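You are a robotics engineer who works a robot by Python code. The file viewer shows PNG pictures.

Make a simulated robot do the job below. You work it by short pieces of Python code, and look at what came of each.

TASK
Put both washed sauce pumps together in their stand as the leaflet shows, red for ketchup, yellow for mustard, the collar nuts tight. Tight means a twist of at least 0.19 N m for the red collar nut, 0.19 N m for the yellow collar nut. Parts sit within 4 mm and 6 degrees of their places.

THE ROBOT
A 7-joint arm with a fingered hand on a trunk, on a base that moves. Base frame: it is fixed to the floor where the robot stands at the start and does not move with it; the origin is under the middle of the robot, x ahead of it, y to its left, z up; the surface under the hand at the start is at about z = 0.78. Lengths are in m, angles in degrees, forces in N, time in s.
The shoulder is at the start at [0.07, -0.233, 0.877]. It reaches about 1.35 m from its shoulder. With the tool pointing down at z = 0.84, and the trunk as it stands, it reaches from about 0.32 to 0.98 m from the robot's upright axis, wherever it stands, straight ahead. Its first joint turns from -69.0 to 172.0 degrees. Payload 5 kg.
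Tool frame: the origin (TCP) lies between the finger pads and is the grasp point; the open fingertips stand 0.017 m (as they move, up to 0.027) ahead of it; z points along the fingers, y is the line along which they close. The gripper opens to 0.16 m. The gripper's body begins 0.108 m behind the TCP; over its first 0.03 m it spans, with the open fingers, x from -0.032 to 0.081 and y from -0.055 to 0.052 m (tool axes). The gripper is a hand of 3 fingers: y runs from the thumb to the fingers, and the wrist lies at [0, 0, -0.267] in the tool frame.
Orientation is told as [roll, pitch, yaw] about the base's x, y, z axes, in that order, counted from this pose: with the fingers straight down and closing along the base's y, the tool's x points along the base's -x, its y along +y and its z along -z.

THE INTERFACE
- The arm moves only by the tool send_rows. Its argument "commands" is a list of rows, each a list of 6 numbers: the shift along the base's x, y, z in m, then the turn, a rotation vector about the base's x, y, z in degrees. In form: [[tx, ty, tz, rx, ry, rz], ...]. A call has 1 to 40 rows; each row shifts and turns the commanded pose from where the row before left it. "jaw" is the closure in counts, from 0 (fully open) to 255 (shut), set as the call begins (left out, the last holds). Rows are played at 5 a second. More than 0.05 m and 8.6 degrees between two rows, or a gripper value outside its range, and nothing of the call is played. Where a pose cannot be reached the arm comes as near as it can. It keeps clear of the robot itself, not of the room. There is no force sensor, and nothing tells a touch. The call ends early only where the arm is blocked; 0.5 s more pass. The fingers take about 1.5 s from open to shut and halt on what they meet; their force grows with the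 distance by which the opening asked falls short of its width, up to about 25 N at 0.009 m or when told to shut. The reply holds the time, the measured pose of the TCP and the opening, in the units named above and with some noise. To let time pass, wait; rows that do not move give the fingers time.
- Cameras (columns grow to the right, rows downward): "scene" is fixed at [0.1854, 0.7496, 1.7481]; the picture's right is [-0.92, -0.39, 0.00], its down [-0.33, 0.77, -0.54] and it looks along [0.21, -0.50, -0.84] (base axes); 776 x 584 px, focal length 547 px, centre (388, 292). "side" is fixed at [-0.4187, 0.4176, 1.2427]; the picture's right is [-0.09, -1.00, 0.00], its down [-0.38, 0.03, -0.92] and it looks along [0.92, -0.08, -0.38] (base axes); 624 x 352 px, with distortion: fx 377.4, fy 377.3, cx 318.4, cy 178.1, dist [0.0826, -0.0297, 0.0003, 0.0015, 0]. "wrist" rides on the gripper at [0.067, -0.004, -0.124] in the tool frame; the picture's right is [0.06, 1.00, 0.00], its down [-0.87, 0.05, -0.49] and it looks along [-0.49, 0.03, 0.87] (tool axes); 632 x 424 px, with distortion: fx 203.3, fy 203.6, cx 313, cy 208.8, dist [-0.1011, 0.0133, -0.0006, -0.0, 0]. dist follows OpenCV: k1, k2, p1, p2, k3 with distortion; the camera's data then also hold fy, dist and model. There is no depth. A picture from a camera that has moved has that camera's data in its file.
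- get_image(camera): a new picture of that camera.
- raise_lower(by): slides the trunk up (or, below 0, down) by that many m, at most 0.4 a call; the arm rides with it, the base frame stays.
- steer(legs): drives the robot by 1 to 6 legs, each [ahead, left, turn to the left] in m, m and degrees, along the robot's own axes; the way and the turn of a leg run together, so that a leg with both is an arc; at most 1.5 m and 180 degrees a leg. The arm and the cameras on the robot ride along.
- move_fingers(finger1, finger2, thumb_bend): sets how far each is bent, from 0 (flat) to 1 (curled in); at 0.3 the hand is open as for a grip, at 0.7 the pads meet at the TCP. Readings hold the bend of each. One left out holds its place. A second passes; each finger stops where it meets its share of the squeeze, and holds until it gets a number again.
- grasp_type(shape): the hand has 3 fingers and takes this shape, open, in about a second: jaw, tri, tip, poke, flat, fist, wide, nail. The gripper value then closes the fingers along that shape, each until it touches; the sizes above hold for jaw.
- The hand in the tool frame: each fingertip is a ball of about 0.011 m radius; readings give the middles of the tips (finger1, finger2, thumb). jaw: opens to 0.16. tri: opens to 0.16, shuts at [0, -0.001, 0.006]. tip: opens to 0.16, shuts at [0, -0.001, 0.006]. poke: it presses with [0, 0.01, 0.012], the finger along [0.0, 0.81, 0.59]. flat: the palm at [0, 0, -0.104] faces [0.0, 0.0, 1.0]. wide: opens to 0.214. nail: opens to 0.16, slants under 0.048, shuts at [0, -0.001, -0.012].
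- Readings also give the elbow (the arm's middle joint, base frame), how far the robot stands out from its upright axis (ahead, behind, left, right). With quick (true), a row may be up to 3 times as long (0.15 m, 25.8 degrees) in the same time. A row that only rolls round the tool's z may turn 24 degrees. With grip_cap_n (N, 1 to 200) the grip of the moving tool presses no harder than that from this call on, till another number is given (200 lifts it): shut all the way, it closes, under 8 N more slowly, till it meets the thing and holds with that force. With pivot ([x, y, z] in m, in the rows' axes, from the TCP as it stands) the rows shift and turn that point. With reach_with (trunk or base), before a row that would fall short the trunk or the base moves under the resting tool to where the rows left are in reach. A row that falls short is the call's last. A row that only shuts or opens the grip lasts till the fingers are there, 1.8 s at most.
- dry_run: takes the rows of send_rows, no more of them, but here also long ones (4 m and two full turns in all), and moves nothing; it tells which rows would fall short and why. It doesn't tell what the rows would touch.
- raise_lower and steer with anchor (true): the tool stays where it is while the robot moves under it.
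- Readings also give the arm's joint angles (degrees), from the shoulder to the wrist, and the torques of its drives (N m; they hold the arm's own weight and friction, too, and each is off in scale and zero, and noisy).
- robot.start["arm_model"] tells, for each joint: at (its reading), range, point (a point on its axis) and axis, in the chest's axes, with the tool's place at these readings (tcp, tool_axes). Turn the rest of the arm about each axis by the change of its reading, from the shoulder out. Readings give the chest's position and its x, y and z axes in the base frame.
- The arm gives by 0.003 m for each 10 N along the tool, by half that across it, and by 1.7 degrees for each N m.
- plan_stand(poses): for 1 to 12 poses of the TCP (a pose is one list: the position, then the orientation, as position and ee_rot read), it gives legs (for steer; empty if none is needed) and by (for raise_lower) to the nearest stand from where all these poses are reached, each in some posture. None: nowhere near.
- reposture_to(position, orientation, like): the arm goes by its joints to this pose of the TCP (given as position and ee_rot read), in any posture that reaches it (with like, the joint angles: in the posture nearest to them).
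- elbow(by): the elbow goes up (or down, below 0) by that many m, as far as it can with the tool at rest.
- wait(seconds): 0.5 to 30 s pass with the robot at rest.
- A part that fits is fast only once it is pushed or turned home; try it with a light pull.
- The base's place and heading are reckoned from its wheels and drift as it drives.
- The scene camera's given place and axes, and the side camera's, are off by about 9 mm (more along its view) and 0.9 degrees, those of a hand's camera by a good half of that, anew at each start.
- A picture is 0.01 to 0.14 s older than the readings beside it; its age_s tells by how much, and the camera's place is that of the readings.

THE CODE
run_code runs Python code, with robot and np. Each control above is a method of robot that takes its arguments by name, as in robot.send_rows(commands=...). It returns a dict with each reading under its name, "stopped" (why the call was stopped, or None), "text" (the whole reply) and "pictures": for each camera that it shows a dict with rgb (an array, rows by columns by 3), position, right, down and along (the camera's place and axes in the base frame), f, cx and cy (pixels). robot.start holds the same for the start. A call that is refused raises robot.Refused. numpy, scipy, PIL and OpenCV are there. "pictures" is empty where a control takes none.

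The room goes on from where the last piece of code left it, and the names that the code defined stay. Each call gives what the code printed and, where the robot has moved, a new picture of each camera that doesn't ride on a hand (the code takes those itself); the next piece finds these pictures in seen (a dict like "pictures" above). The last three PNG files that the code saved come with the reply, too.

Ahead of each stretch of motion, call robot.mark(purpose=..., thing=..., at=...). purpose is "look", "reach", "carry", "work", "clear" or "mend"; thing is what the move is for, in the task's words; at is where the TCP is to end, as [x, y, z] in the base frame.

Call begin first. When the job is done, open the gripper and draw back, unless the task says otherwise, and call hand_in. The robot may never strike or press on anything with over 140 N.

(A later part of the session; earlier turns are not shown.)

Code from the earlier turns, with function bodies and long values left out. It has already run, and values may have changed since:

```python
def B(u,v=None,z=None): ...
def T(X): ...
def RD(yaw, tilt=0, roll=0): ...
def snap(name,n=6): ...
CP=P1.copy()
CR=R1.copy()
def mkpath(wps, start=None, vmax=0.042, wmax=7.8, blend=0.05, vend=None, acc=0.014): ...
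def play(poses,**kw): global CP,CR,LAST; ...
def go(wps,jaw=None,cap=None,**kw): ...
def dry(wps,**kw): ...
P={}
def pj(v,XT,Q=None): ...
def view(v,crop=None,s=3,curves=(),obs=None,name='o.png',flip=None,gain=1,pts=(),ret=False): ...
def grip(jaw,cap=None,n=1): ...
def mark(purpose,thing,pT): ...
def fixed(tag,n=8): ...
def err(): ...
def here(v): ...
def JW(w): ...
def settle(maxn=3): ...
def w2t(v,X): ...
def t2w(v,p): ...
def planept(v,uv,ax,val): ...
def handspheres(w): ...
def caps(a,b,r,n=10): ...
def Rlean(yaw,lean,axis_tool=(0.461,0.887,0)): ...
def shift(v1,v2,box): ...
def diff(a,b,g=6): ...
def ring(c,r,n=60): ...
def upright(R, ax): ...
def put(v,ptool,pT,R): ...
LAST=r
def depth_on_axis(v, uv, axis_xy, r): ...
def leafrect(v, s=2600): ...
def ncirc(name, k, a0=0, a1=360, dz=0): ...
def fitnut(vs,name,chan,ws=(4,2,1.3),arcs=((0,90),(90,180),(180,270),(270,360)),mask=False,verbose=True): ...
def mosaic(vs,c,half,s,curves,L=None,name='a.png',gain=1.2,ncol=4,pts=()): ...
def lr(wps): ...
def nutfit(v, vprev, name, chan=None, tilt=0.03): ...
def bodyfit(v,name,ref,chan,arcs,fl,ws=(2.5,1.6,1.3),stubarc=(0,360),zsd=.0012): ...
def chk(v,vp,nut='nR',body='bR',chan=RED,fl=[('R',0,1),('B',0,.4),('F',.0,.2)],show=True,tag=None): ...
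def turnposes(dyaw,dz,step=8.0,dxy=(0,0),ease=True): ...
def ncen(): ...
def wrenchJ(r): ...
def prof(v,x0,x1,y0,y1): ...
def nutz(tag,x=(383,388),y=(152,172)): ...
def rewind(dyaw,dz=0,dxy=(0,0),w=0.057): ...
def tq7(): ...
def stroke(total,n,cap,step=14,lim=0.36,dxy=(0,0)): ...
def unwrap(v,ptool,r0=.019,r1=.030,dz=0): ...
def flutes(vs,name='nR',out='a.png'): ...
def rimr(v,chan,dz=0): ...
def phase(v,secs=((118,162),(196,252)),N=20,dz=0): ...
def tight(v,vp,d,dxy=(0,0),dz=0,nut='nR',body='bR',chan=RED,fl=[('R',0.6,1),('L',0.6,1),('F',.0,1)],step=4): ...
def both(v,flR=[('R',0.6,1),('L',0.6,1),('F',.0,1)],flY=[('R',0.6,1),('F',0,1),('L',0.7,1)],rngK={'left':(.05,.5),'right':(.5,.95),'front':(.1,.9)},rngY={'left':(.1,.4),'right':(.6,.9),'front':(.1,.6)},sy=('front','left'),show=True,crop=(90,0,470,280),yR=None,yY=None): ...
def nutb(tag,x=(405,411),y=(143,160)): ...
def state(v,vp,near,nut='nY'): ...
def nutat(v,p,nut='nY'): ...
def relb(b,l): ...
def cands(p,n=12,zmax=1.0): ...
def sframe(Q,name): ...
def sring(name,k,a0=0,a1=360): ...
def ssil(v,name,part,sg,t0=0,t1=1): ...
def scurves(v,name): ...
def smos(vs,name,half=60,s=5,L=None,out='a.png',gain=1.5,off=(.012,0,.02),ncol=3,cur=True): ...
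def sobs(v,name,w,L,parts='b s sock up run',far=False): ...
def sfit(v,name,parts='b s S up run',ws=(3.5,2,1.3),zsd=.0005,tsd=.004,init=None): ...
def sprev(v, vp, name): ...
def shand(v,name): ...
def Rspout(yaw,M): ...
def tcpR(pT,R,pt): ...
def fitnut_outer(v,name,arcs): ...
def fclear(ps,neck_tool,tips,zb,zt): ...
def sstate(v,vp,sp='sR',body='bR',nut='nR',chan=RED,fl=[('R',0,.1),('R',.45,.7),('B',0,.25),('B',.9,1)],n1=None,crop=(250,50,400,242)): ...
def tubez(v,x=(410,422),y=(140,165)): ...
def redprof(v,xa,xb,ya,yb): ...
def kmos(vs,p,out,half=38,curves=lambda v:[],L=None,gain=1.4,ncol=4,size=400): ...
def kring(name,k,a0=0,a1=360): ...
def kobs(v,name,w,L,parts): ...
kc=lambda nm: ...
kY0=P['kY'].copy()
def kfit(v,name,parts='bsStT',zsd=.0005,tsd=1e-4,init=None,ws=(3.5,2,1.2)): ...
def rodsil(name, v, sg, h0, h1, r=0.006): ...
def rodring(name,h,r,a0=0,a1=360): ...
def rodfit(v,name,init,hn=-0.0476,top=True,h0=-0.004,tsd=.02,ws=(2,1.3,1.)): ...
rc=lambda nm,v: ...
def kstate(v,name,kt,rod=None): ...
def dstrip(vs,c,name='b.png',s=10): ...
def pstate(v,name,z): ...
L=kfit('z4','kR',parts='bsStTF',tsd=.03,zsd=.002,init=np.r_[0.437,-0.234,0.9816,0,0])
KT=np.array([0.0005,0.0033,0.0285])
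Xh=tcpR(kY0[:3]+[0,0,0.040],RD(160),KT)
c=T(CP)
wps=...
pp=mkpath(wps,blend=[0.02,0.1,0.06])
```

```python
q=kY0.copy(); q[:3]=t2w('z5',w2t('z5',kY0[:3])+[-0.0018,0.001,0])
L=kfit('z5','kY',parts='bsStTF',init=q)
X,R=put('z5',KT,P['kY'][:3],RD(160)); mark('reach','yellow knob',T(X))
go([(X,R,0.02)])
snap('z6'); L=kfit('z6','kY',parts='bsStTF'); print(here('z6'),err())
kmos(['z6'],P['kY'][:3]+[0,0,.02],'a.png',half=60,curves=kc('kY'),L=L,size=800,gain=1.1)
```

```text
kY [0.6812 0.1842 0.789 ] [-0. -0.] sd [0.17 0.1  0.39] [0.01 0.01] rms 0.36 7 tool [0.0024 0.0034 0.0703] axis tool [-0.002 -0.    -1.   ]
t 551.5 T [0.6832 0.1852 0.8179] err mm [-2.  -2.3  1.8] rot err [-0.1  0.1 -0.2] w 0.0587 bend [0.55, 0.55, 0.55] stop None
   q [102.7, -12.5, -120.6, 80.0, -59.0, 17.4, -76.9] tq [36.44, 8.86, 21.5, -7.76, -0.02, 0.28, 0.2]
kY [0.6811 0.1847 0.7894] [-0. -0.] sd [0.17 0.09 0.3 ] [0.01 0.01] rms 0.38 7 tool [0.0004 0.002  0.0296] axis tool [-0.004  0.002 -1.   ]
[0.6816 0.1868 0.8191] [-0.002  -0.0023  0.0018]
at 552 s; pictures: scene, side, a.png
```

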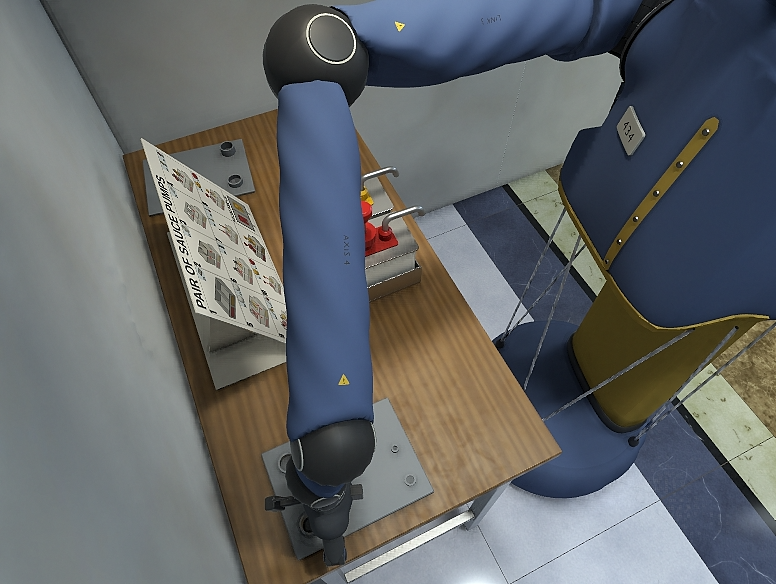

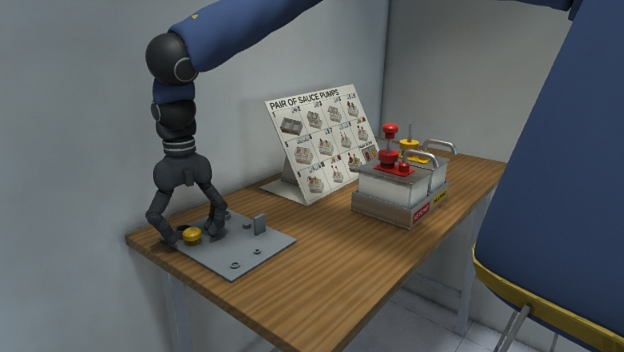

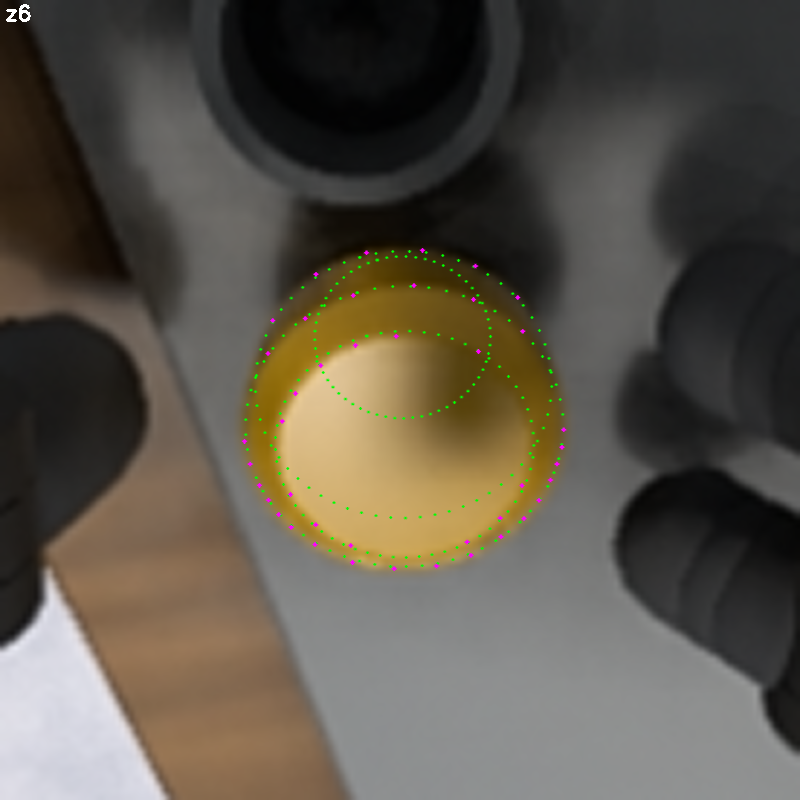

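```python
play([(CP+[0,0,-0.0006],CR)],jaw=255,grip_cap_n=200); settle()
snap('z7'); L=kfit('z7','kY',parts='bsStTF',tsd=1e-4,zsd=.001); kt=w2t('z7',P['kY'][:3])
Lf=kfit('z7','kY',parts='bsStTF',tsd=.03,zsd=.001)
kmos(['z7'],P['kY'][:3]+[0,0,.02],'a.png',half=60,curves=kc('kY'),L=L,size=700,gain=1.1)
mark('carry','yellow knob',(0.436,-0.348,1.053))
go([(CP+[0,0,0.03],None,0.015)])
snap('z8'); q=np.r_[t2w('z8',kt),0,0]; L=kfit('z8','kY',parts='bsStTF',tsd=.03,zsd=.001,init=q); L=kfit('z8','kY',parts='bsStTF',tsd=1e-4,zsd=.001,init=q); print(here('z8'),err(),LAST['fingertips'])
kmos(['z8'],P['kY'][:3]+[0,0,.02],'b.png',half=60,curves=kc('kY'),L=L,size=700,gain=1.1)
```

```text
t 553.4 T [0.6838 0.1851 0.8175] err mm [-1.4 -2.4  2. ] rot err [-0.1  0.1 -0.2] w 0.0285 bend [0.63, 0.63, 0.63] stop None
   q [102.6, -12.5, -120.7, 79.9, -58.9, 17.4, -76.9] tq [36.9, 9.51, 22.79, -7.44, 0.02, 0.29, 0.23]
   settle 0.0285 [[0.0156, 0.0243, 0.0059], [-0.0154, 0.0254, 0.0065], [0.0003, -0.0257, 0.0053]] [-2.2 -2.2  2.3]
kY [0.6806 0.1839 0.7903] [-0. -0.] sd [0.22 0.09 0.37] [0.01 0.01] rms 0.37 7 tool [-0.0005  0.0031  0.0283] axis tool [-0.003  0.002 -1.   ]
kY [0.6813 0.184  0.7909] [-1.04 -0.6 ] sd [0.46 0.36 0.41] [0.69 0.81] rms 0.35 7 tool [0.0001 0.0027 0.0278] axis tool [-0.017  0.018 -1.   ]
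t 554.9 T [0.6852 0.1859 0.85  ] err mm [ 0.  -1.6  4.5] rot err [ 0.   0.1 -0.2] w 0.0285 bend [0.63, 0.63, 0.63] stop None
   q [104.7, -12.0, -119.3, 80.6, -60.1, 18.9, -76.9] tq [36.25, 10.26, 21.82, -8.57, -0.09, 0.32, 0.16]
kY [0.6836 0.1847 0.8212] [-1.69 -0.13] sd [0.41 0.34 0.41] [0.59 0.73] rms 0.26 7 tool [0.     0.0028 0.0283] axis tool [-0.028  0.012 -1.   ]
kY [0.6826 0.1847 0.8207] [-0.  0.] sd [0.22 0.09 0.37] [0.01 0.01] rms 0.35 7 tool [-0.0009  0.0032  0.0288] axis tool [-0.001 -0.001 -1.   ]
[0.6846 0.1873 0.8495] [ 0.     -0.0016  0.0045] [[0.0156, 0.0243, 0.0059], [-0.0154, 0.0254, 0.0065], [0.0003, -0.0257, 0.0053]]
at 555 s; pictures: scene, side, a.png, b.png
```

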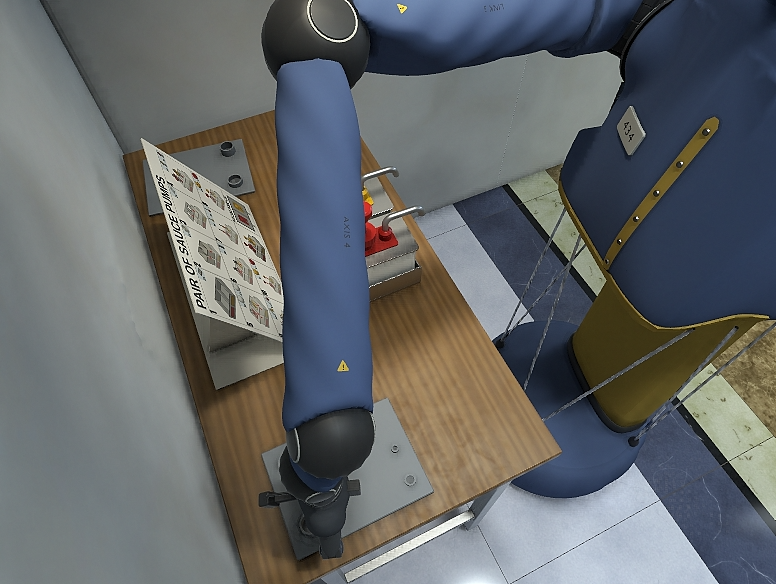

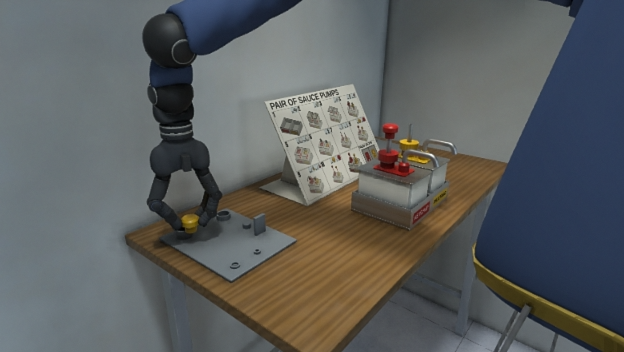

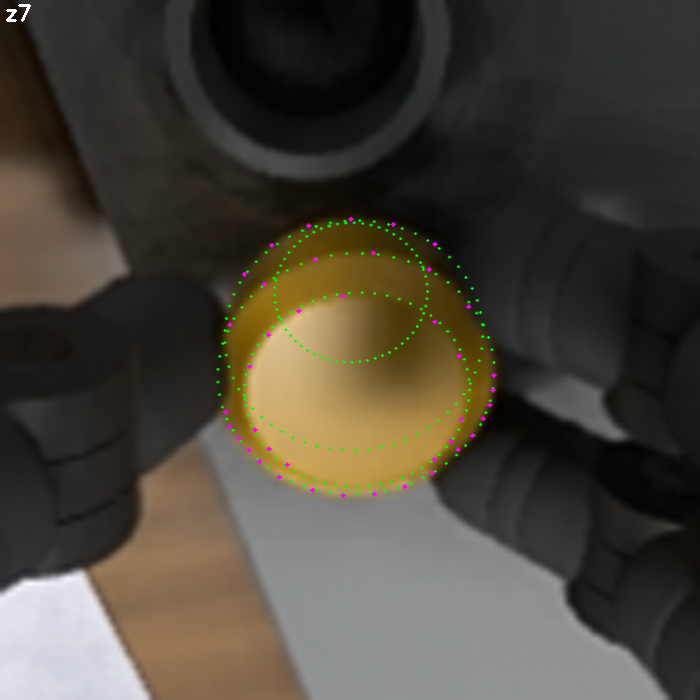

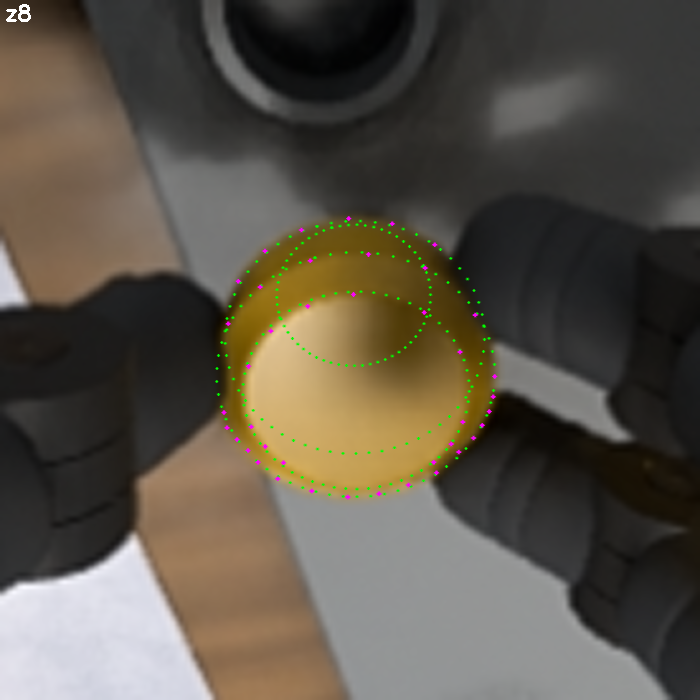

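```python
ktY=np.array([-0.0008,0.0031,0.0286]); print(P['nY'])
Xh=tcpR(np.array([0.436,-0.351,1.0255]),RD(160),ktY); mark('carry','yellow knob',Xh)
wps=[(B((0.665,0.165,0.96)),None),(B((0.53,-0.03,1.075)),None),(B((0.465,-0.25,1.088)),None),(B(Xh),RD(160))]
dry(wps,blend=[0.06,0.1,0.06])
pp=mkpath(wps,blend=[0.06,0.1,0.06]); print(np.array([T(p[0]) for p in pp]).round(3))
go(wps,blend=[0.06,0.1,0.06])
snap('z9'); fixed('z9',12)
q=np.r_[t2w('z9',ktY),0,0]; L=kfit('z9','kY',parts='bsStTF',tsd=1e-4,zsd=.001,init=q); print(here('z9'),err(),LAST['fingertips'])
P['rY']=np.r_[P['nY'][:2],0.9913,0,0]
view('z9',(280,125,355,200),12,rc('rY','z9'),name='a.png',gain=1.1)
view('z9',(190,90,440,300),4,[],name='b.png',gain=1.1)
```

```text
[ 0.4364 -0.3511  0.946   0.025   0.0073 -0.     -0.    ]
19 rows: every row is in reach
fingertips at the last pose, as now bent (base frame): [[0.577, 0.072, 1.051], [0.551, 0.057, 1.051], [0.54, 0.11, 1.053]]
[[ 0.682  0.184  0.863]
 [ 0.677  0.178  0.893]
 [ 0.668  0.168  0.932]
 [ 0.653  0.148  0.964]
 [ 0.634  0.12   0.986]
 [ 0.613  0.09   1.004]
 [ 0.592  0.06   1.022]
 [ 0.571  0.029  1.04 ]
 [ 0.552 -0.003  1.055]
 [ 0.534 -0.038  1.066]
 [ 0.519 -0.075  1.075]
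 [ 0.506 -0.113  1.08 ]
 [ 0.494 -0.152  1.082]
 [ 0.482 -0.192  1.085]
 [ 0.471 -0.231  1.085]
 [ 0.46  -0.27   1.079]
 [ 0.449 -0.307  1.068]
 [ 0.442 -0.334  1.059]
 [ 0.438 -0.348  1.054]]
t 559.8 T [ 0.4374 -0.3501  1.0573] err mm [-0.4 -1.7  3.2] rot err [ 0.   0.  -0.1] w 0.0285 bend [0.63, 0.63, 0.63] stop None
   q [131.4, 50.5, -122.6, 131.4, -74.4, 19.2, -94.9] tq [23.85, -21.91, 22.58, -7.31, 0.03, 0.25, 0.26]
kY [ 0.4357 -0.3522  1.0309] [ 0. -0.] sd [0.19 0.08 0.36] [0.01 0.01] rms 0.29 7 tool [-0.0001  0.0029  0.0276] axis tool [-0.002  0.    -1.   ]
[ 0.4369 -0.3496  1.0585] [-0.0004 -0.0017  0.0032] [[0.0156, 0.0243, 0.0059], [-0.0157, 0.0236, 0.0056], [-0.0005, -0.0255, 0.0037]]
at 560 s; pictures: scene, side, a.png, b.png
```

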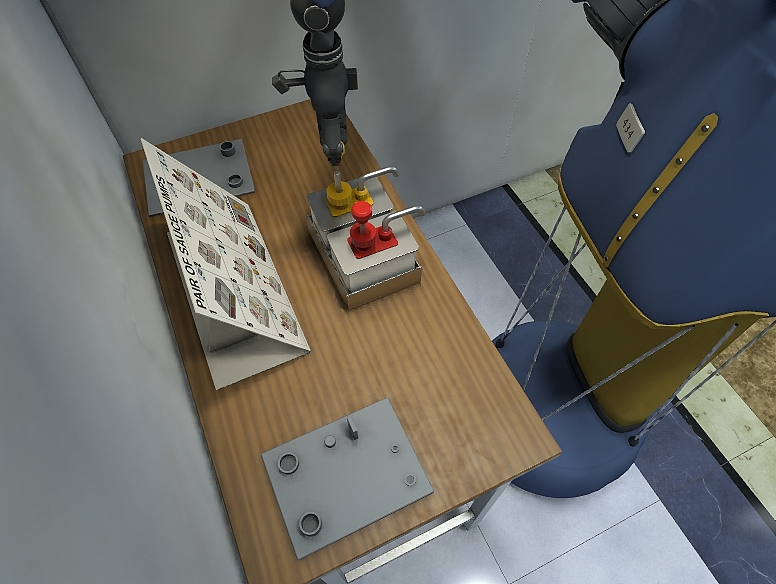

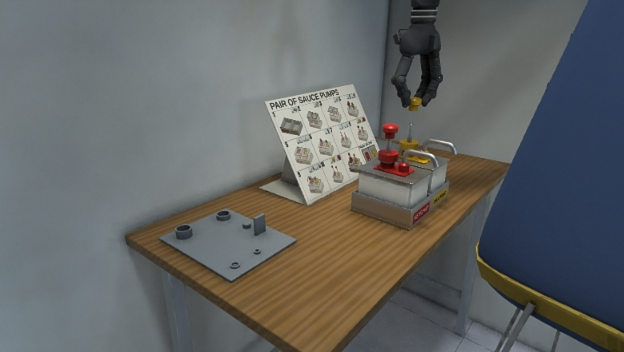

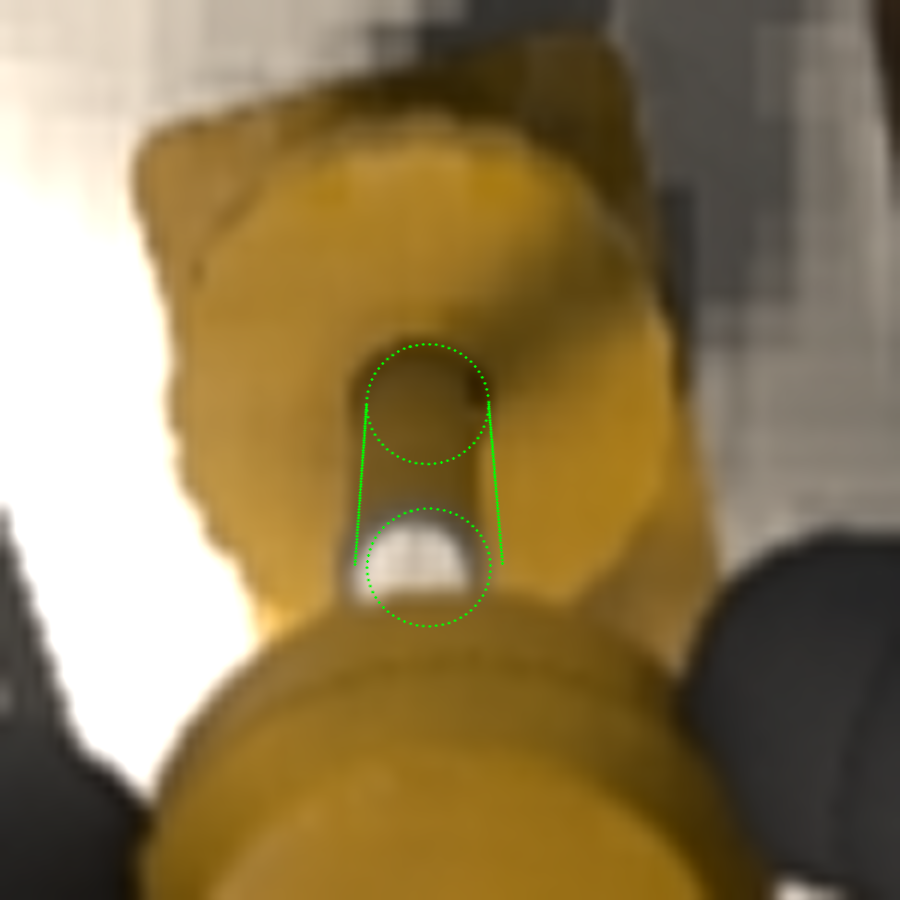

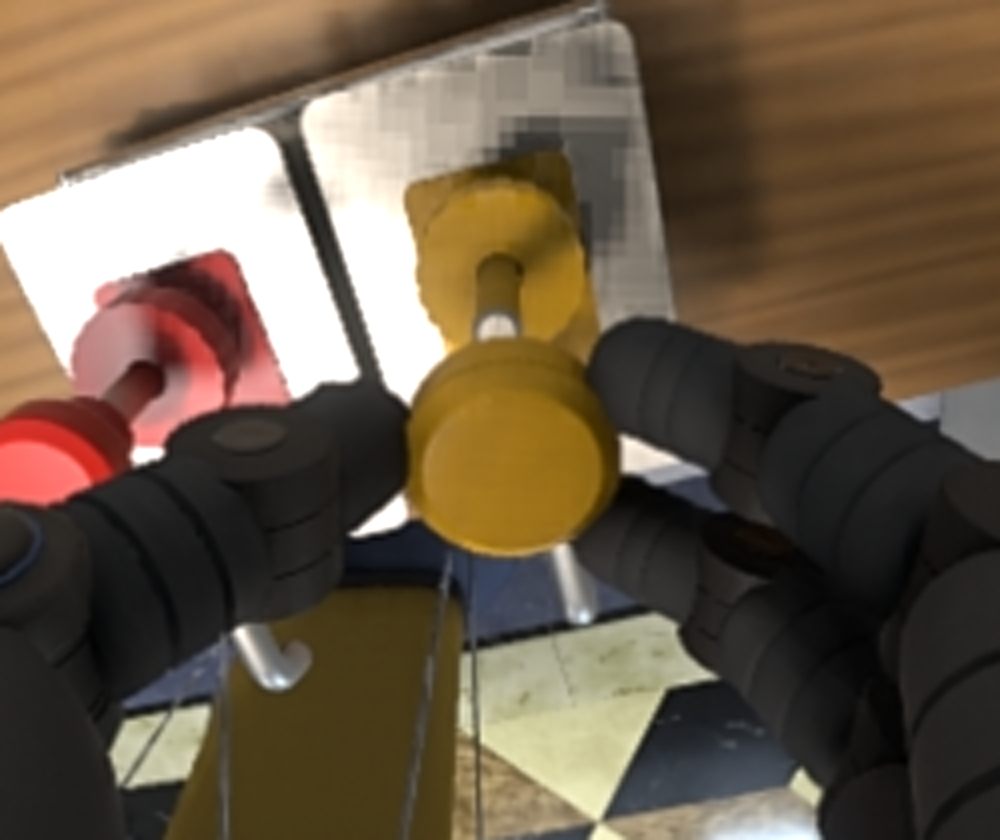

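```python
L=rodfit('z9','rY',[0.4360,-0.3495,0.9913,0,0],hn=-0.0463,h0=-0.003)
view('z9',(290,140,345,185),16,rc('rY','z9'),obs=L,name='b.png',gain=1.1)
ktY=w2t('z9',P['kY'][:3])
tg=P['rY'][:3]+[0.0003,-0.0001,0.0040]
X,R=put('z9',ktY,tg,RD(160)); mark('carry','yellow knob',T(X))
go([(X,R,0.012)])
snap('A0'); fixed('A0',16)
q=np.r_[t2w('A0',ktY),0,0]; L=kfit('A0','kY',parts='bsStTF',tsd=1e-4,zsd=.001,init=q); print(here('A0'),err(),LAST['fingertips'])
view('A0',(270,130,365,240),9,rc('rY','A0')+kc('kY')('A0'),name='a.png',gain=1.2)
kmos(['SA0','DA0'],np.array([0.436,-0.35,0.99]),'c.png',half=50,curves=lambda v:[],size=800)
```

```text
rY [ 0.4353 -0.3494  0.9913] [-2.65  0.97] sd [0.25 0.23 0.4 ] [0.41 0.56] rms 0.17 4 tool [-0.0013  0.0004  0.0671]
t 561.5 T [ 0.4386 -0.3449  1.0227] err mm [1.  0.7 4.2] rot err [ 0.   0.1 -0.2] w 0.0286 bend [0.63, 0.63, 0.63] stop None
   q [128.2, 49.9, -123.7, 131.8, -72.3, 15.4, -93.8] tq [24.7, -18.75, 22.01, -5.81, 0.01, 0.2, 0.27]
kY [ 0.436  -0.3467  0.9952] [-0. -0.] sd [0.19 0.09 0.33] [0.01 0.01] rms 0.3 7 tool [-0.0001  0.0029  0.0276] axis tool [-0.001  0.001 -1.   ]
[ 0.4371 -0.344   1.0228] [0.001  0.0007 0.0042] [[0.0156, 0.0243, 0.0059], [-0.0157, 0.0236, 0.0056], [-0.0005, -0.0255, 0.0037]]
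at 562 s; pictures: scene, side, b.png, a.png, c.png
```

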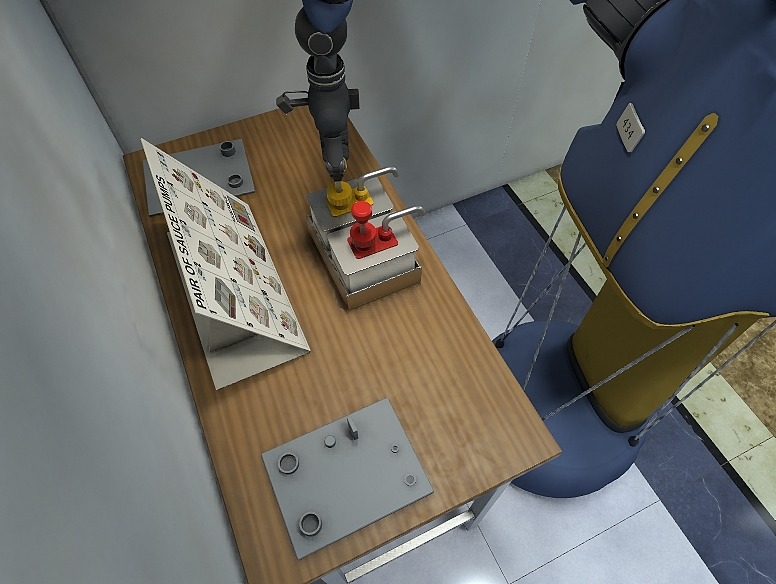

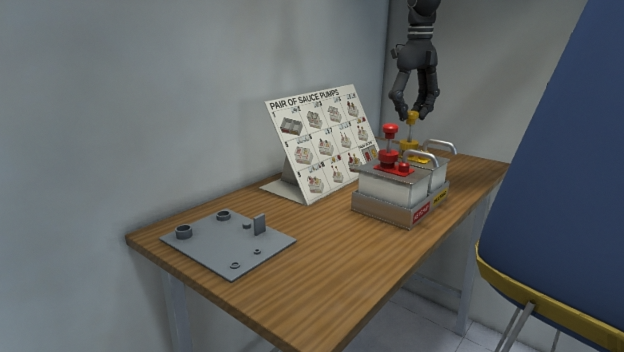

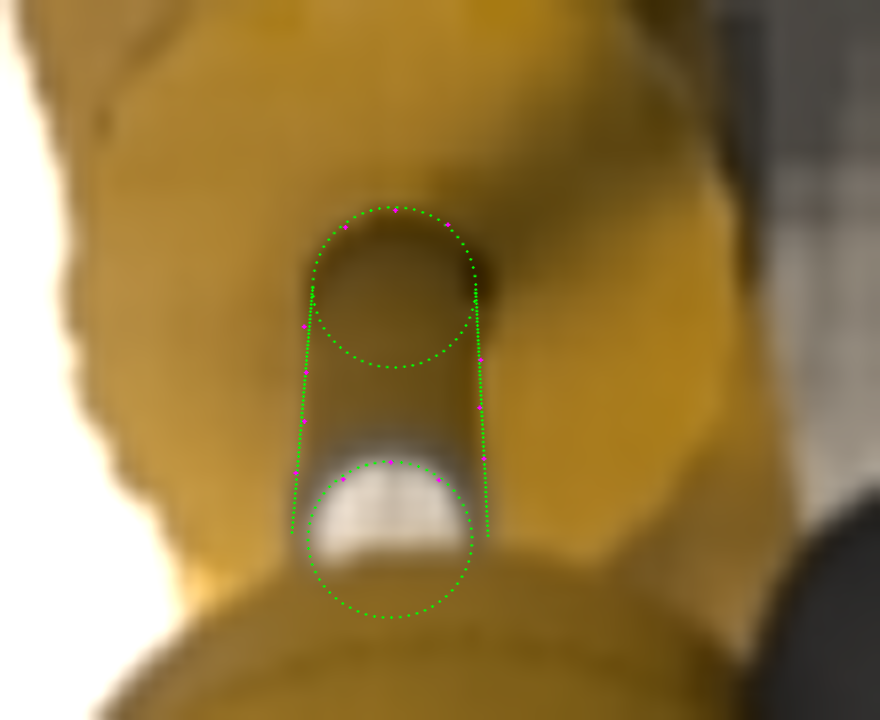

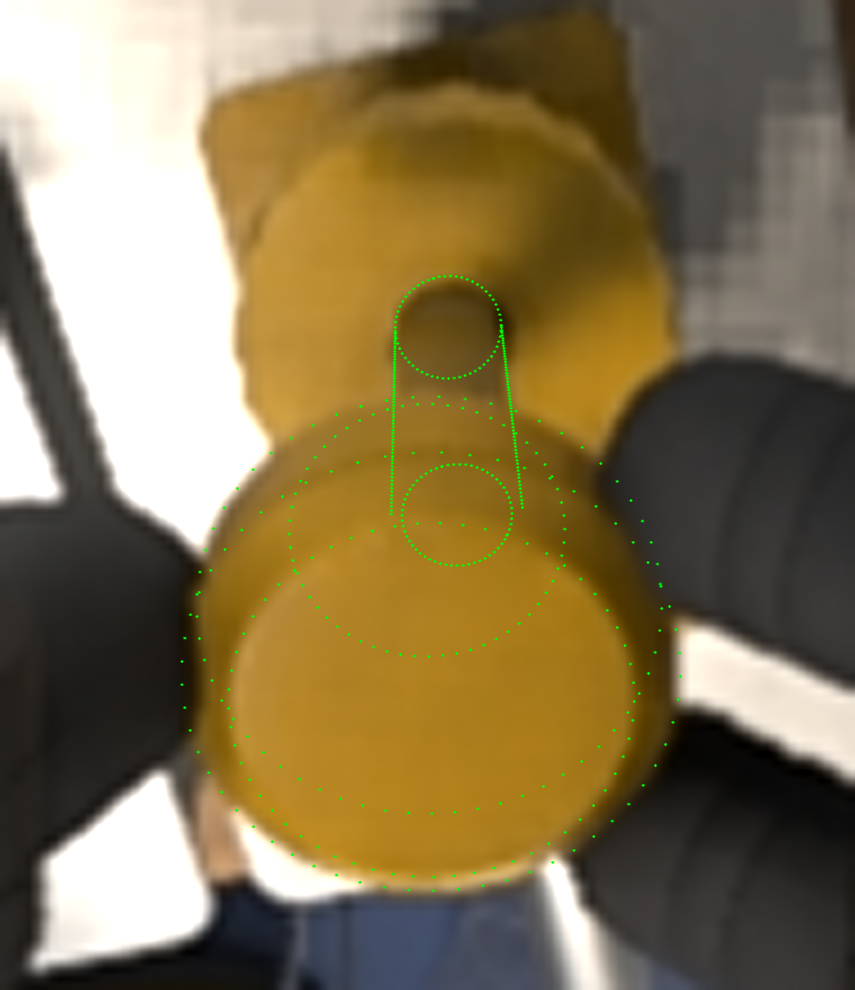

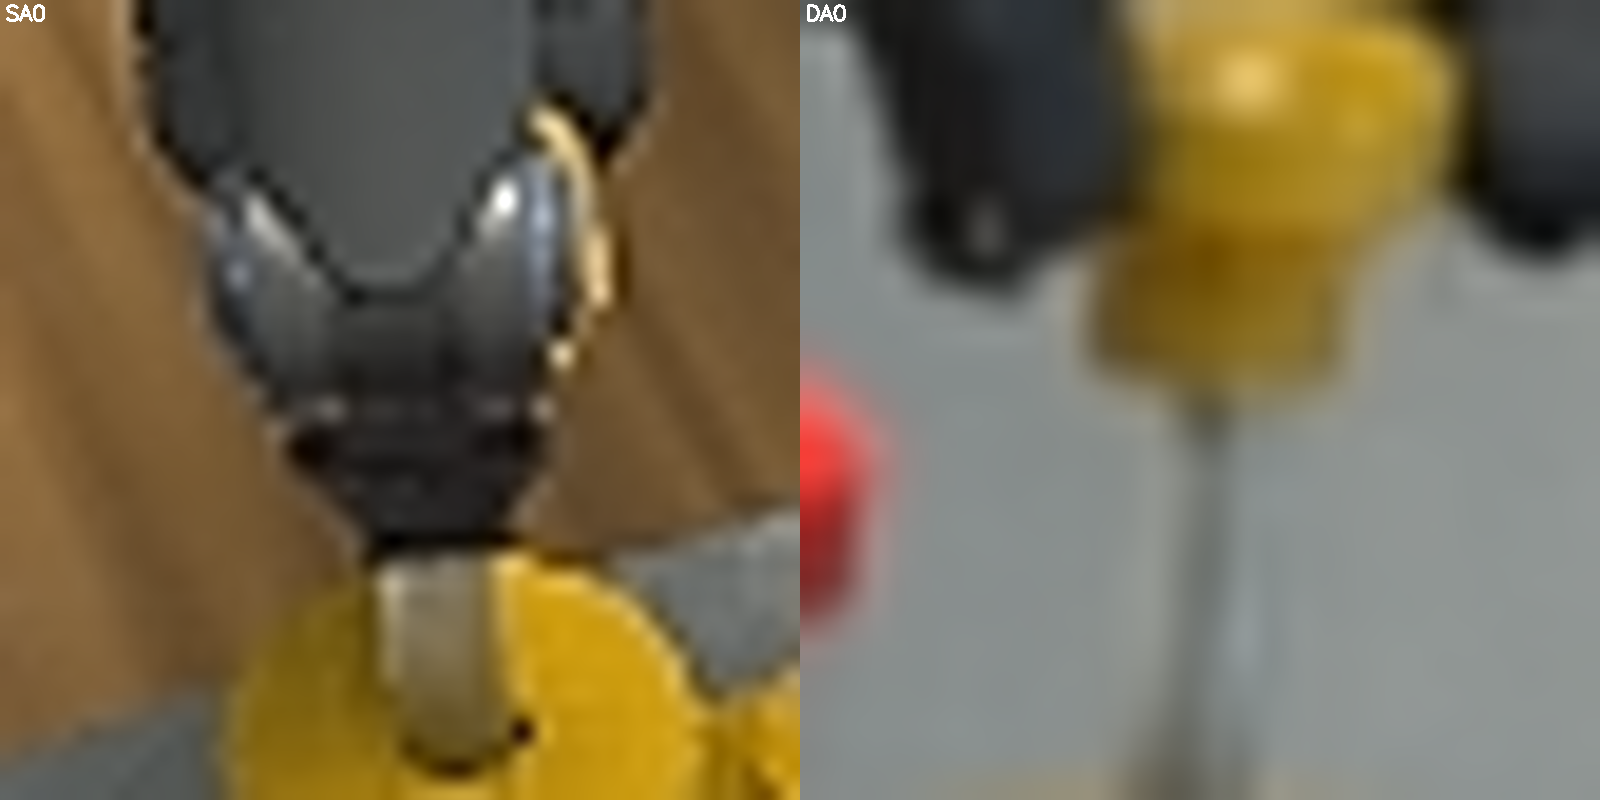

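```python
go([(CP+B((-0.0006,-0.0026,-0.0005)),None,0.004)])
snap('A1'); fixed('A1',16)
q=np.r_[t2w('A1',ktY),0,0]; L=kfit('A1','kY',parts='bsStTF',tsd=1e-4,zsd=.001,init=q); print(here('A1'),err(),LAST['fingertips'])
view('A1',(270,130,365,240),9,rc('rY','A1')+kc('kY')('A1'),name='a.png',gain=1.2)
kmos(['SA1','DA1'],np.array([0.436,-0.35,0.99]),'c.png',half=50,curves=lambda v:[],size=800)
```

```text
t 562.2 T [ 0.4366 -0.3475  1.0216] err mm [-0.5  0.7  3.6] rot err [ 0.   0.1 -0.2] w 0.0286 bend [0.63, 0.63, 0.63] stop None
   q [128.2, 50.4, -123.8, 131.9, -72.4, 15.2, -94.2] tq [24.76, -20.37, 22.14, -6.29, -0.06, 0.26, 0.22]
kY [ 0.4359 -0.3506  0.9935] [-0. -0.] sd [0.19 0.08 0.34] [0.01 0.01] rms 0.3 7 tool [-0.0002  0.0029  0.0277] axis tool [-0.002 -0.001 -1.   ]
[ 0.4371 -0.348   1.0212] [-0.0005  0.0007  0.0036] [[0.0156, 0.0243, 0.0059], [-0.0157, 0.0236, 0.0056], [-0.0005, -0.0255, 0.0037]]
at 562 s; pictures: scene, side, a.png, c.png
```

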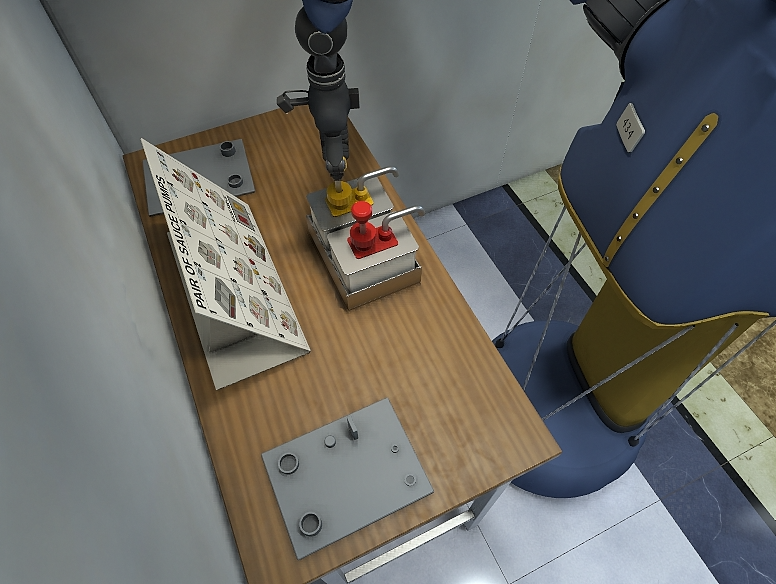

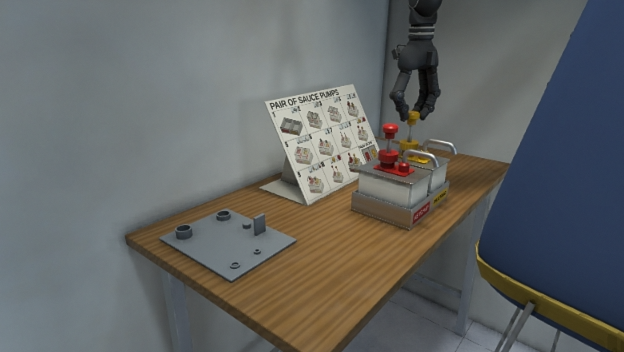

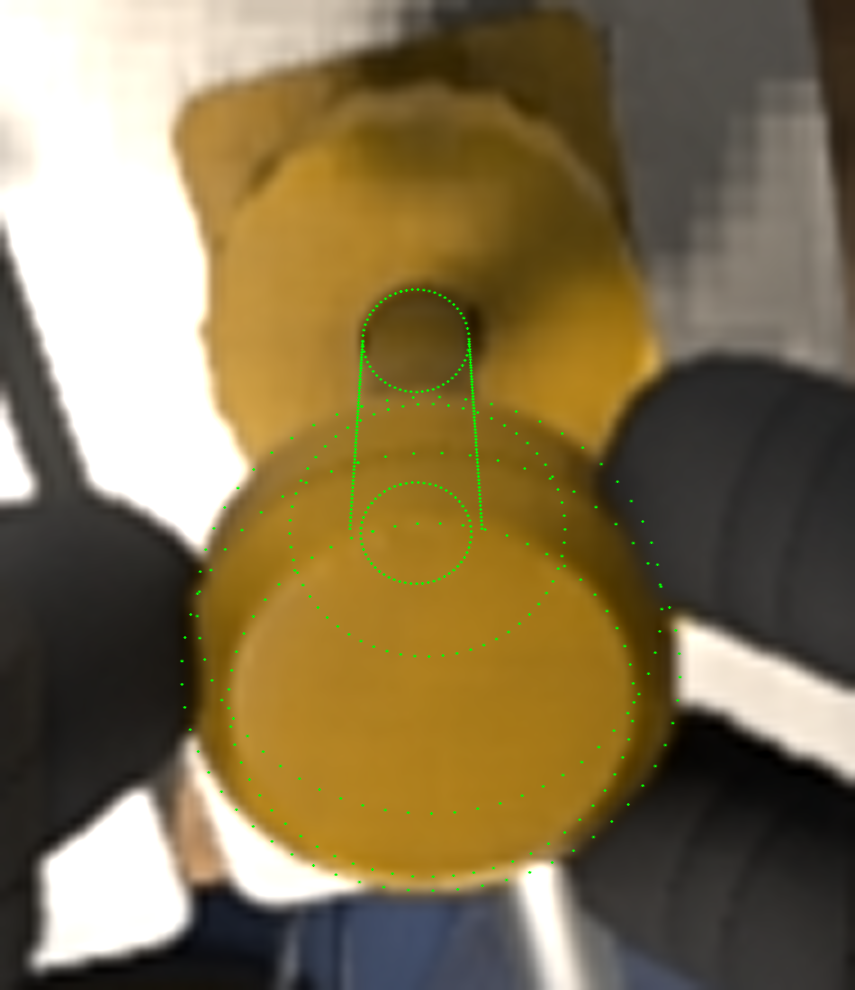

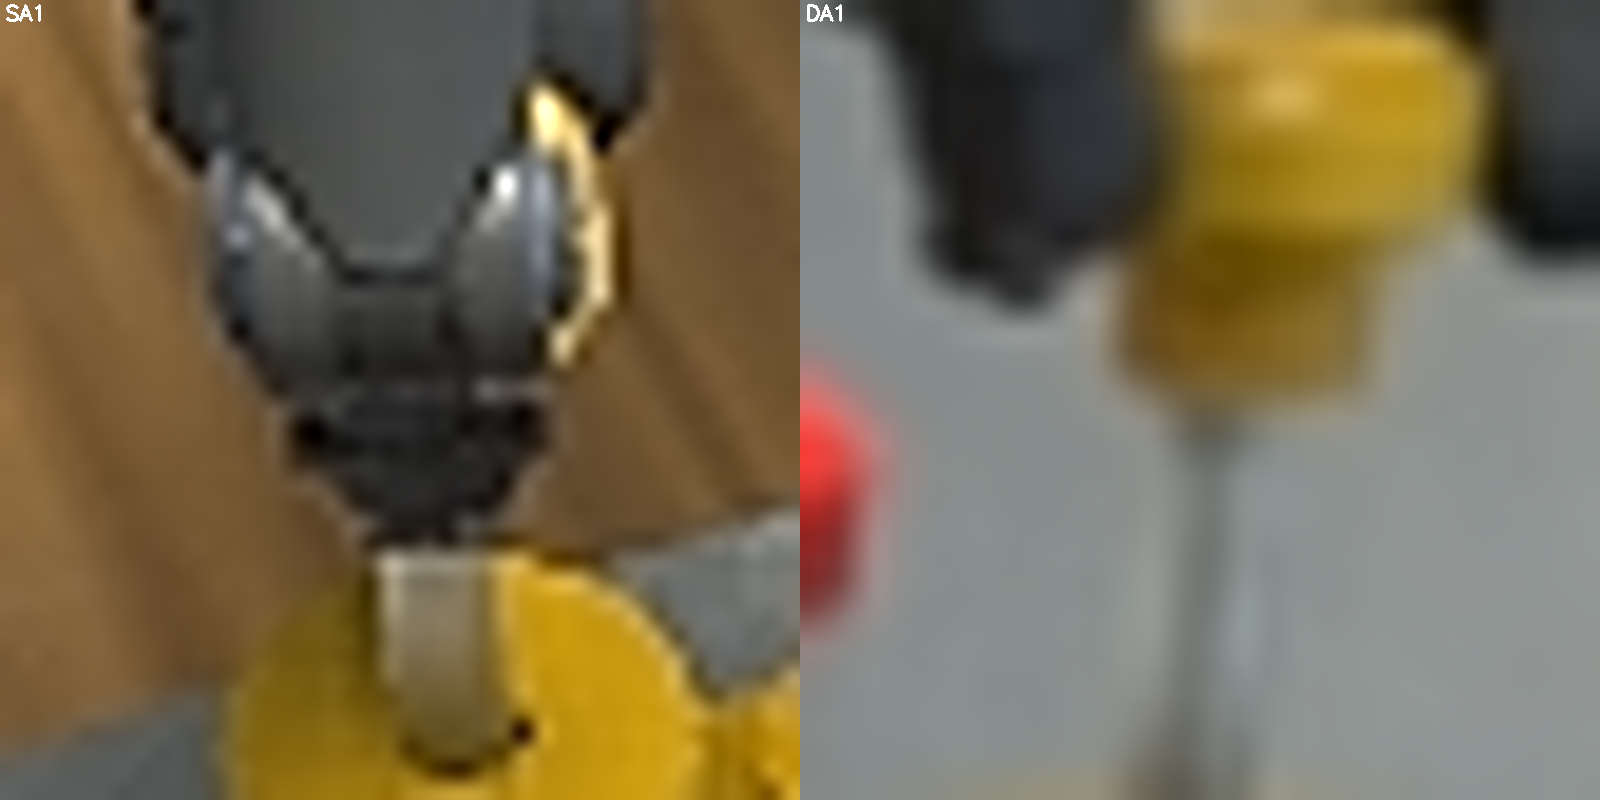

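```python
mark('work','yellow knob',T(CP)-[0,0,0.018])
go([(CP+B((0.0,0.0007,-0.0012)),None,0.002),(CP+B((0.0,0.0007,-0.0175)),None,0.004)],blend=0)
kstate('A2','kY',ktY)
```

```text
t 563.6 T [ 0.4378 -0.3475  1.0082] err mm [ 0.7 -0.   7.7] rot err [-0.1 -0.  -0.2] w 0.0295 bend [0.64, 0.64, 0.63] stop None
   q [127.5, 49.9, -124.8, 131.9, -71.5, 13.8, -93.9] tq [20.17, -19.83, 15.33, -3.57, 0.67, 0.46, 0.21]
kY [ 0.4366 -0.3486  0.9817] [-0.  0.] sd [0.21 0.08 0.39] [0.01 0.01] rms 0.32 6 tool [-0.0005  0.0029  0.0268] axis tool [ 0.001  0.003 -1.   ]
[ 0.438  -0.3459  1.0085] [ 0.7 -0.   7.7] [[0.0144, 0.0232, 0.0057], [-0.0142, 0.0242, 0.0043], [-0.0003, -0.0246, 0.0045]] [20.17, -19.83, 15.33, -3.57, 0.67, 0.46, 0.21]
at 564 s; pictures: scene, side, a.png, c.png
```

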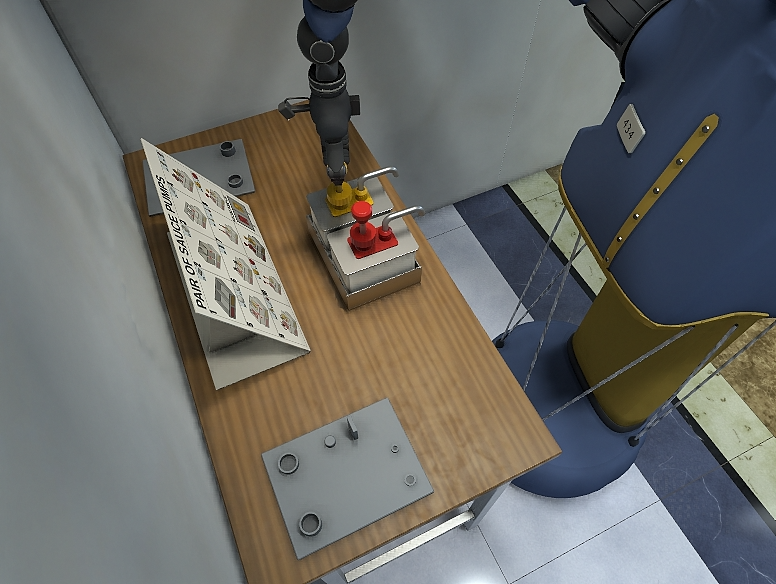

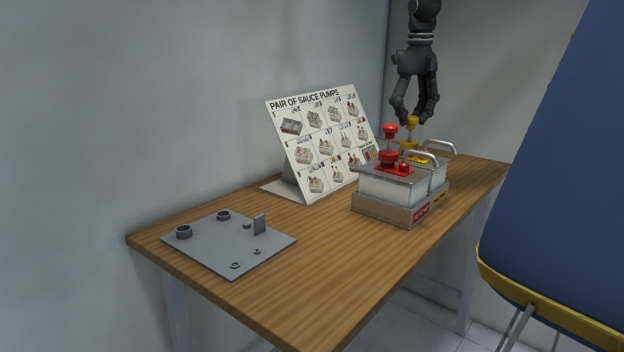

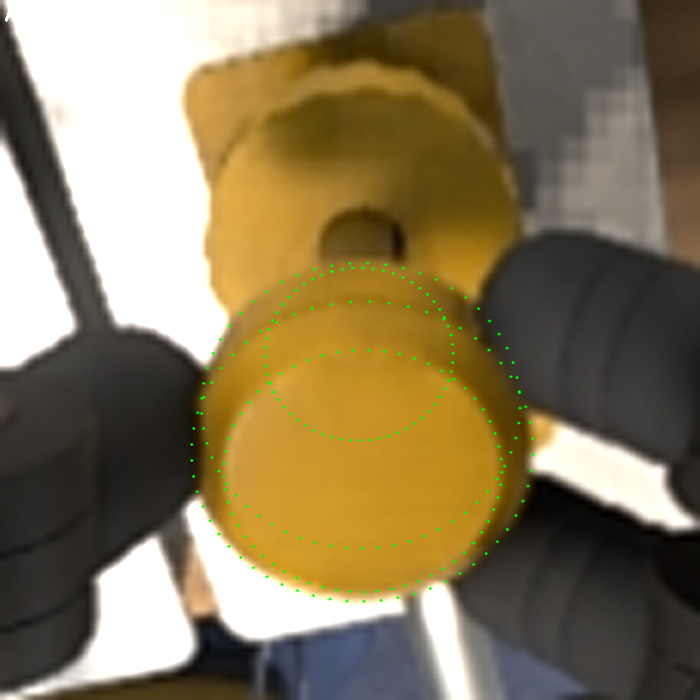

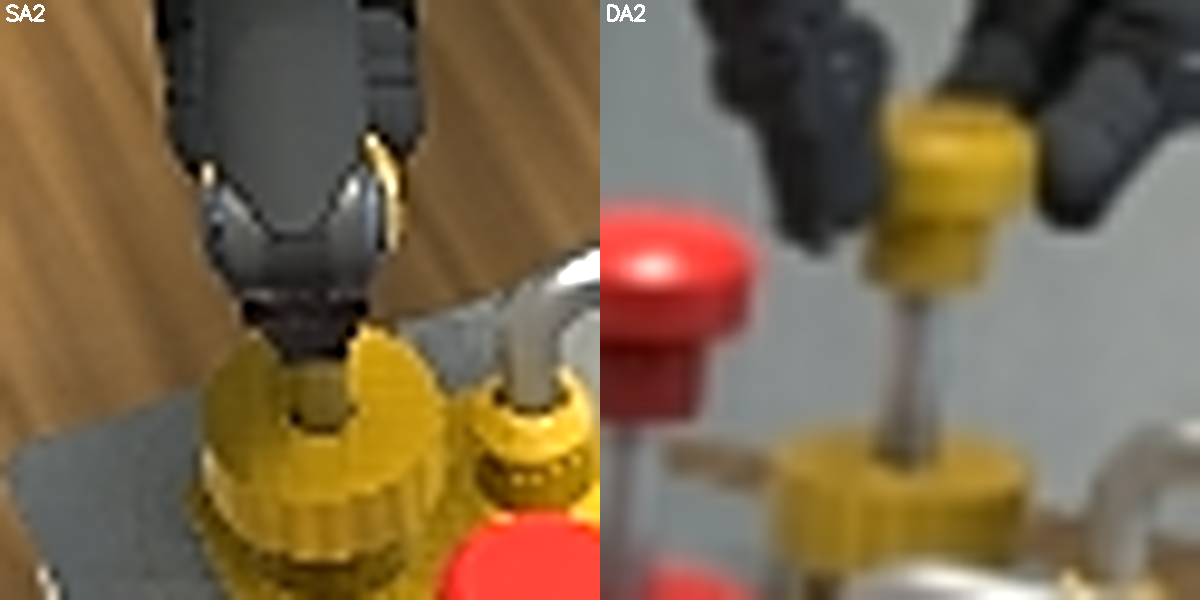

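```python
go([(CP+[0,0,-0.0018],None,0.002)])
snap('A3'); q=np.r_[t2w('A3',[-0.0005,0.0029,0.0262]),0,0]; L=kfit('A3','kY',tsd=1e-4,zsd=.0015,init=q); print(LAST['fingertips'],(err()*1e3).round(1))
kmos(['A3'],P['kY'][:3],'a.png',half=55,curves=kc('kY'),size=600)
```

```text
t 564.2 T [ 0.4381 -0.3473  1.0079] err mm [1.  0.3 9.2] rot err [-0.2  0.  -0.1] w 0.0295 bend [0.64, 0.64, 0.63] stop None
   q [127.5, 49.8, -124.7, 131.8, -71.5, 13.8, -93.9] tq [18.75, -20.33, 14.11, -2.86, 1.03, 0.49, 0.19]
kY [ 0.4371 -0.3485  0.982 ] [-0.  0.] sd [0.21 0.08 0.41] [0.01 0.01] rms 0.31 6 tool [-0.0003  0.003   0.0263] axis tool [ 0.002  0.004 -1.   ]
[[0.0155, 0.0241, 0.0061], [-0.0142, 0.0242, 0.0043], [-0.0003, -0.0246, 0.0045]] [1.  0.3 9.2]
at 564 s; pictures: scene, side, a.png
```

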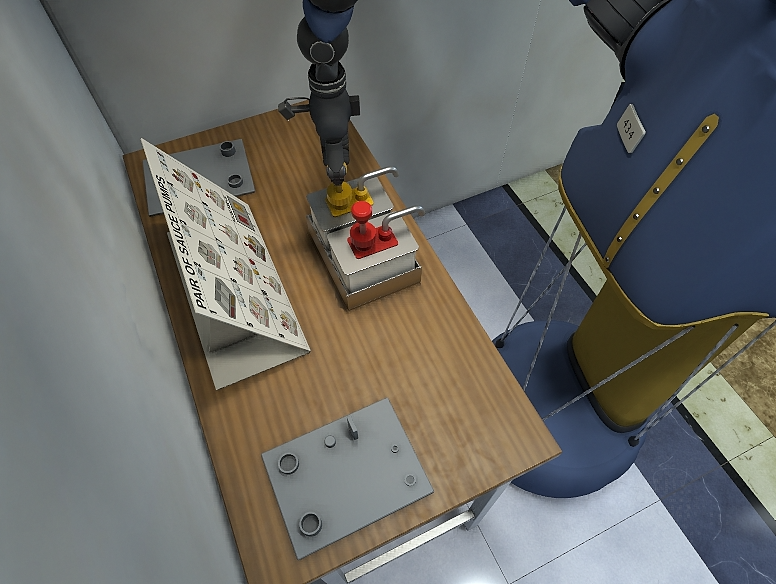

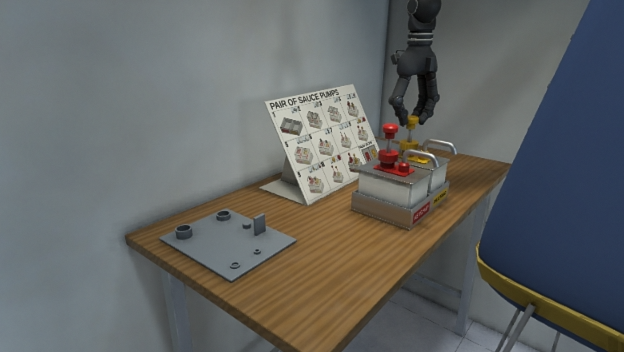

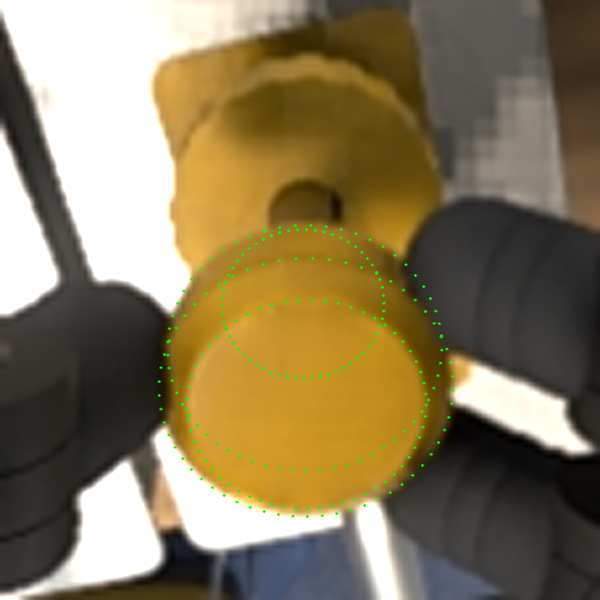

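```python
go([(CP+[0,0,0.0245],None,0.005)])
kstate('A4','kY',np.array([-0.0003,0.003,0.0265]))
dstrip(['Dz9','DA0','DA2','DA4'],[0.436,-0.349,0.985],s=12)
for nm,p,h in (('nut',[0.436,-0.351,0.935],7),('spout',[0.36,-0.349,0.962],9)):
    q=pj('DA1',np.array(p)).ravel().round().astype(int); print(nm,shift('DA1','DA4',(q[0]-h,q[1]-h,q[0]+h,q[1]+h)))
```

```text
t 565.7 T [ 0.4373 -0.3476  1.0261] err mm [ 0.3 -0.1  2.9] rot err [-0.1  0.2 -0.2] w 0.0294 bend [0.63, 0.63, 0.63] stop None
   q [128.9, 50.3, -123.7, 131.9, -72.7, 15.9, -94.2] tq [24.45, -20.98, 22.88, -6.88, 0.12, 0.35, 0.24]
kY [ 0.435  -0.3516  0.9995] [-0.  0.] sd [0.2  0.08 0.37] [0.01 0.01] rms 0.35 6 tool [-0.0001  0.0031  0.0272] axis tool [-0.001 -0.    -1.   ]
[ 0.4362 -0.3487  1.0267] [ 0.3 -0.1  2.9] [[0.0155, 0.0241, 0.0061], [-0.0158, 0.0246, 0.0059], [-0.0003, -0.0246, 0.0045]] [24.45, -20.98, 22.88, -6.88, 0.12, 0.35, 0.24]
nut (array([0.12, 0.02]), 0.993)
spout (array([0.06, 0.  ]), 0.999)
at 566 s; pictures: scene, side, a.png, c.png, b.png
```

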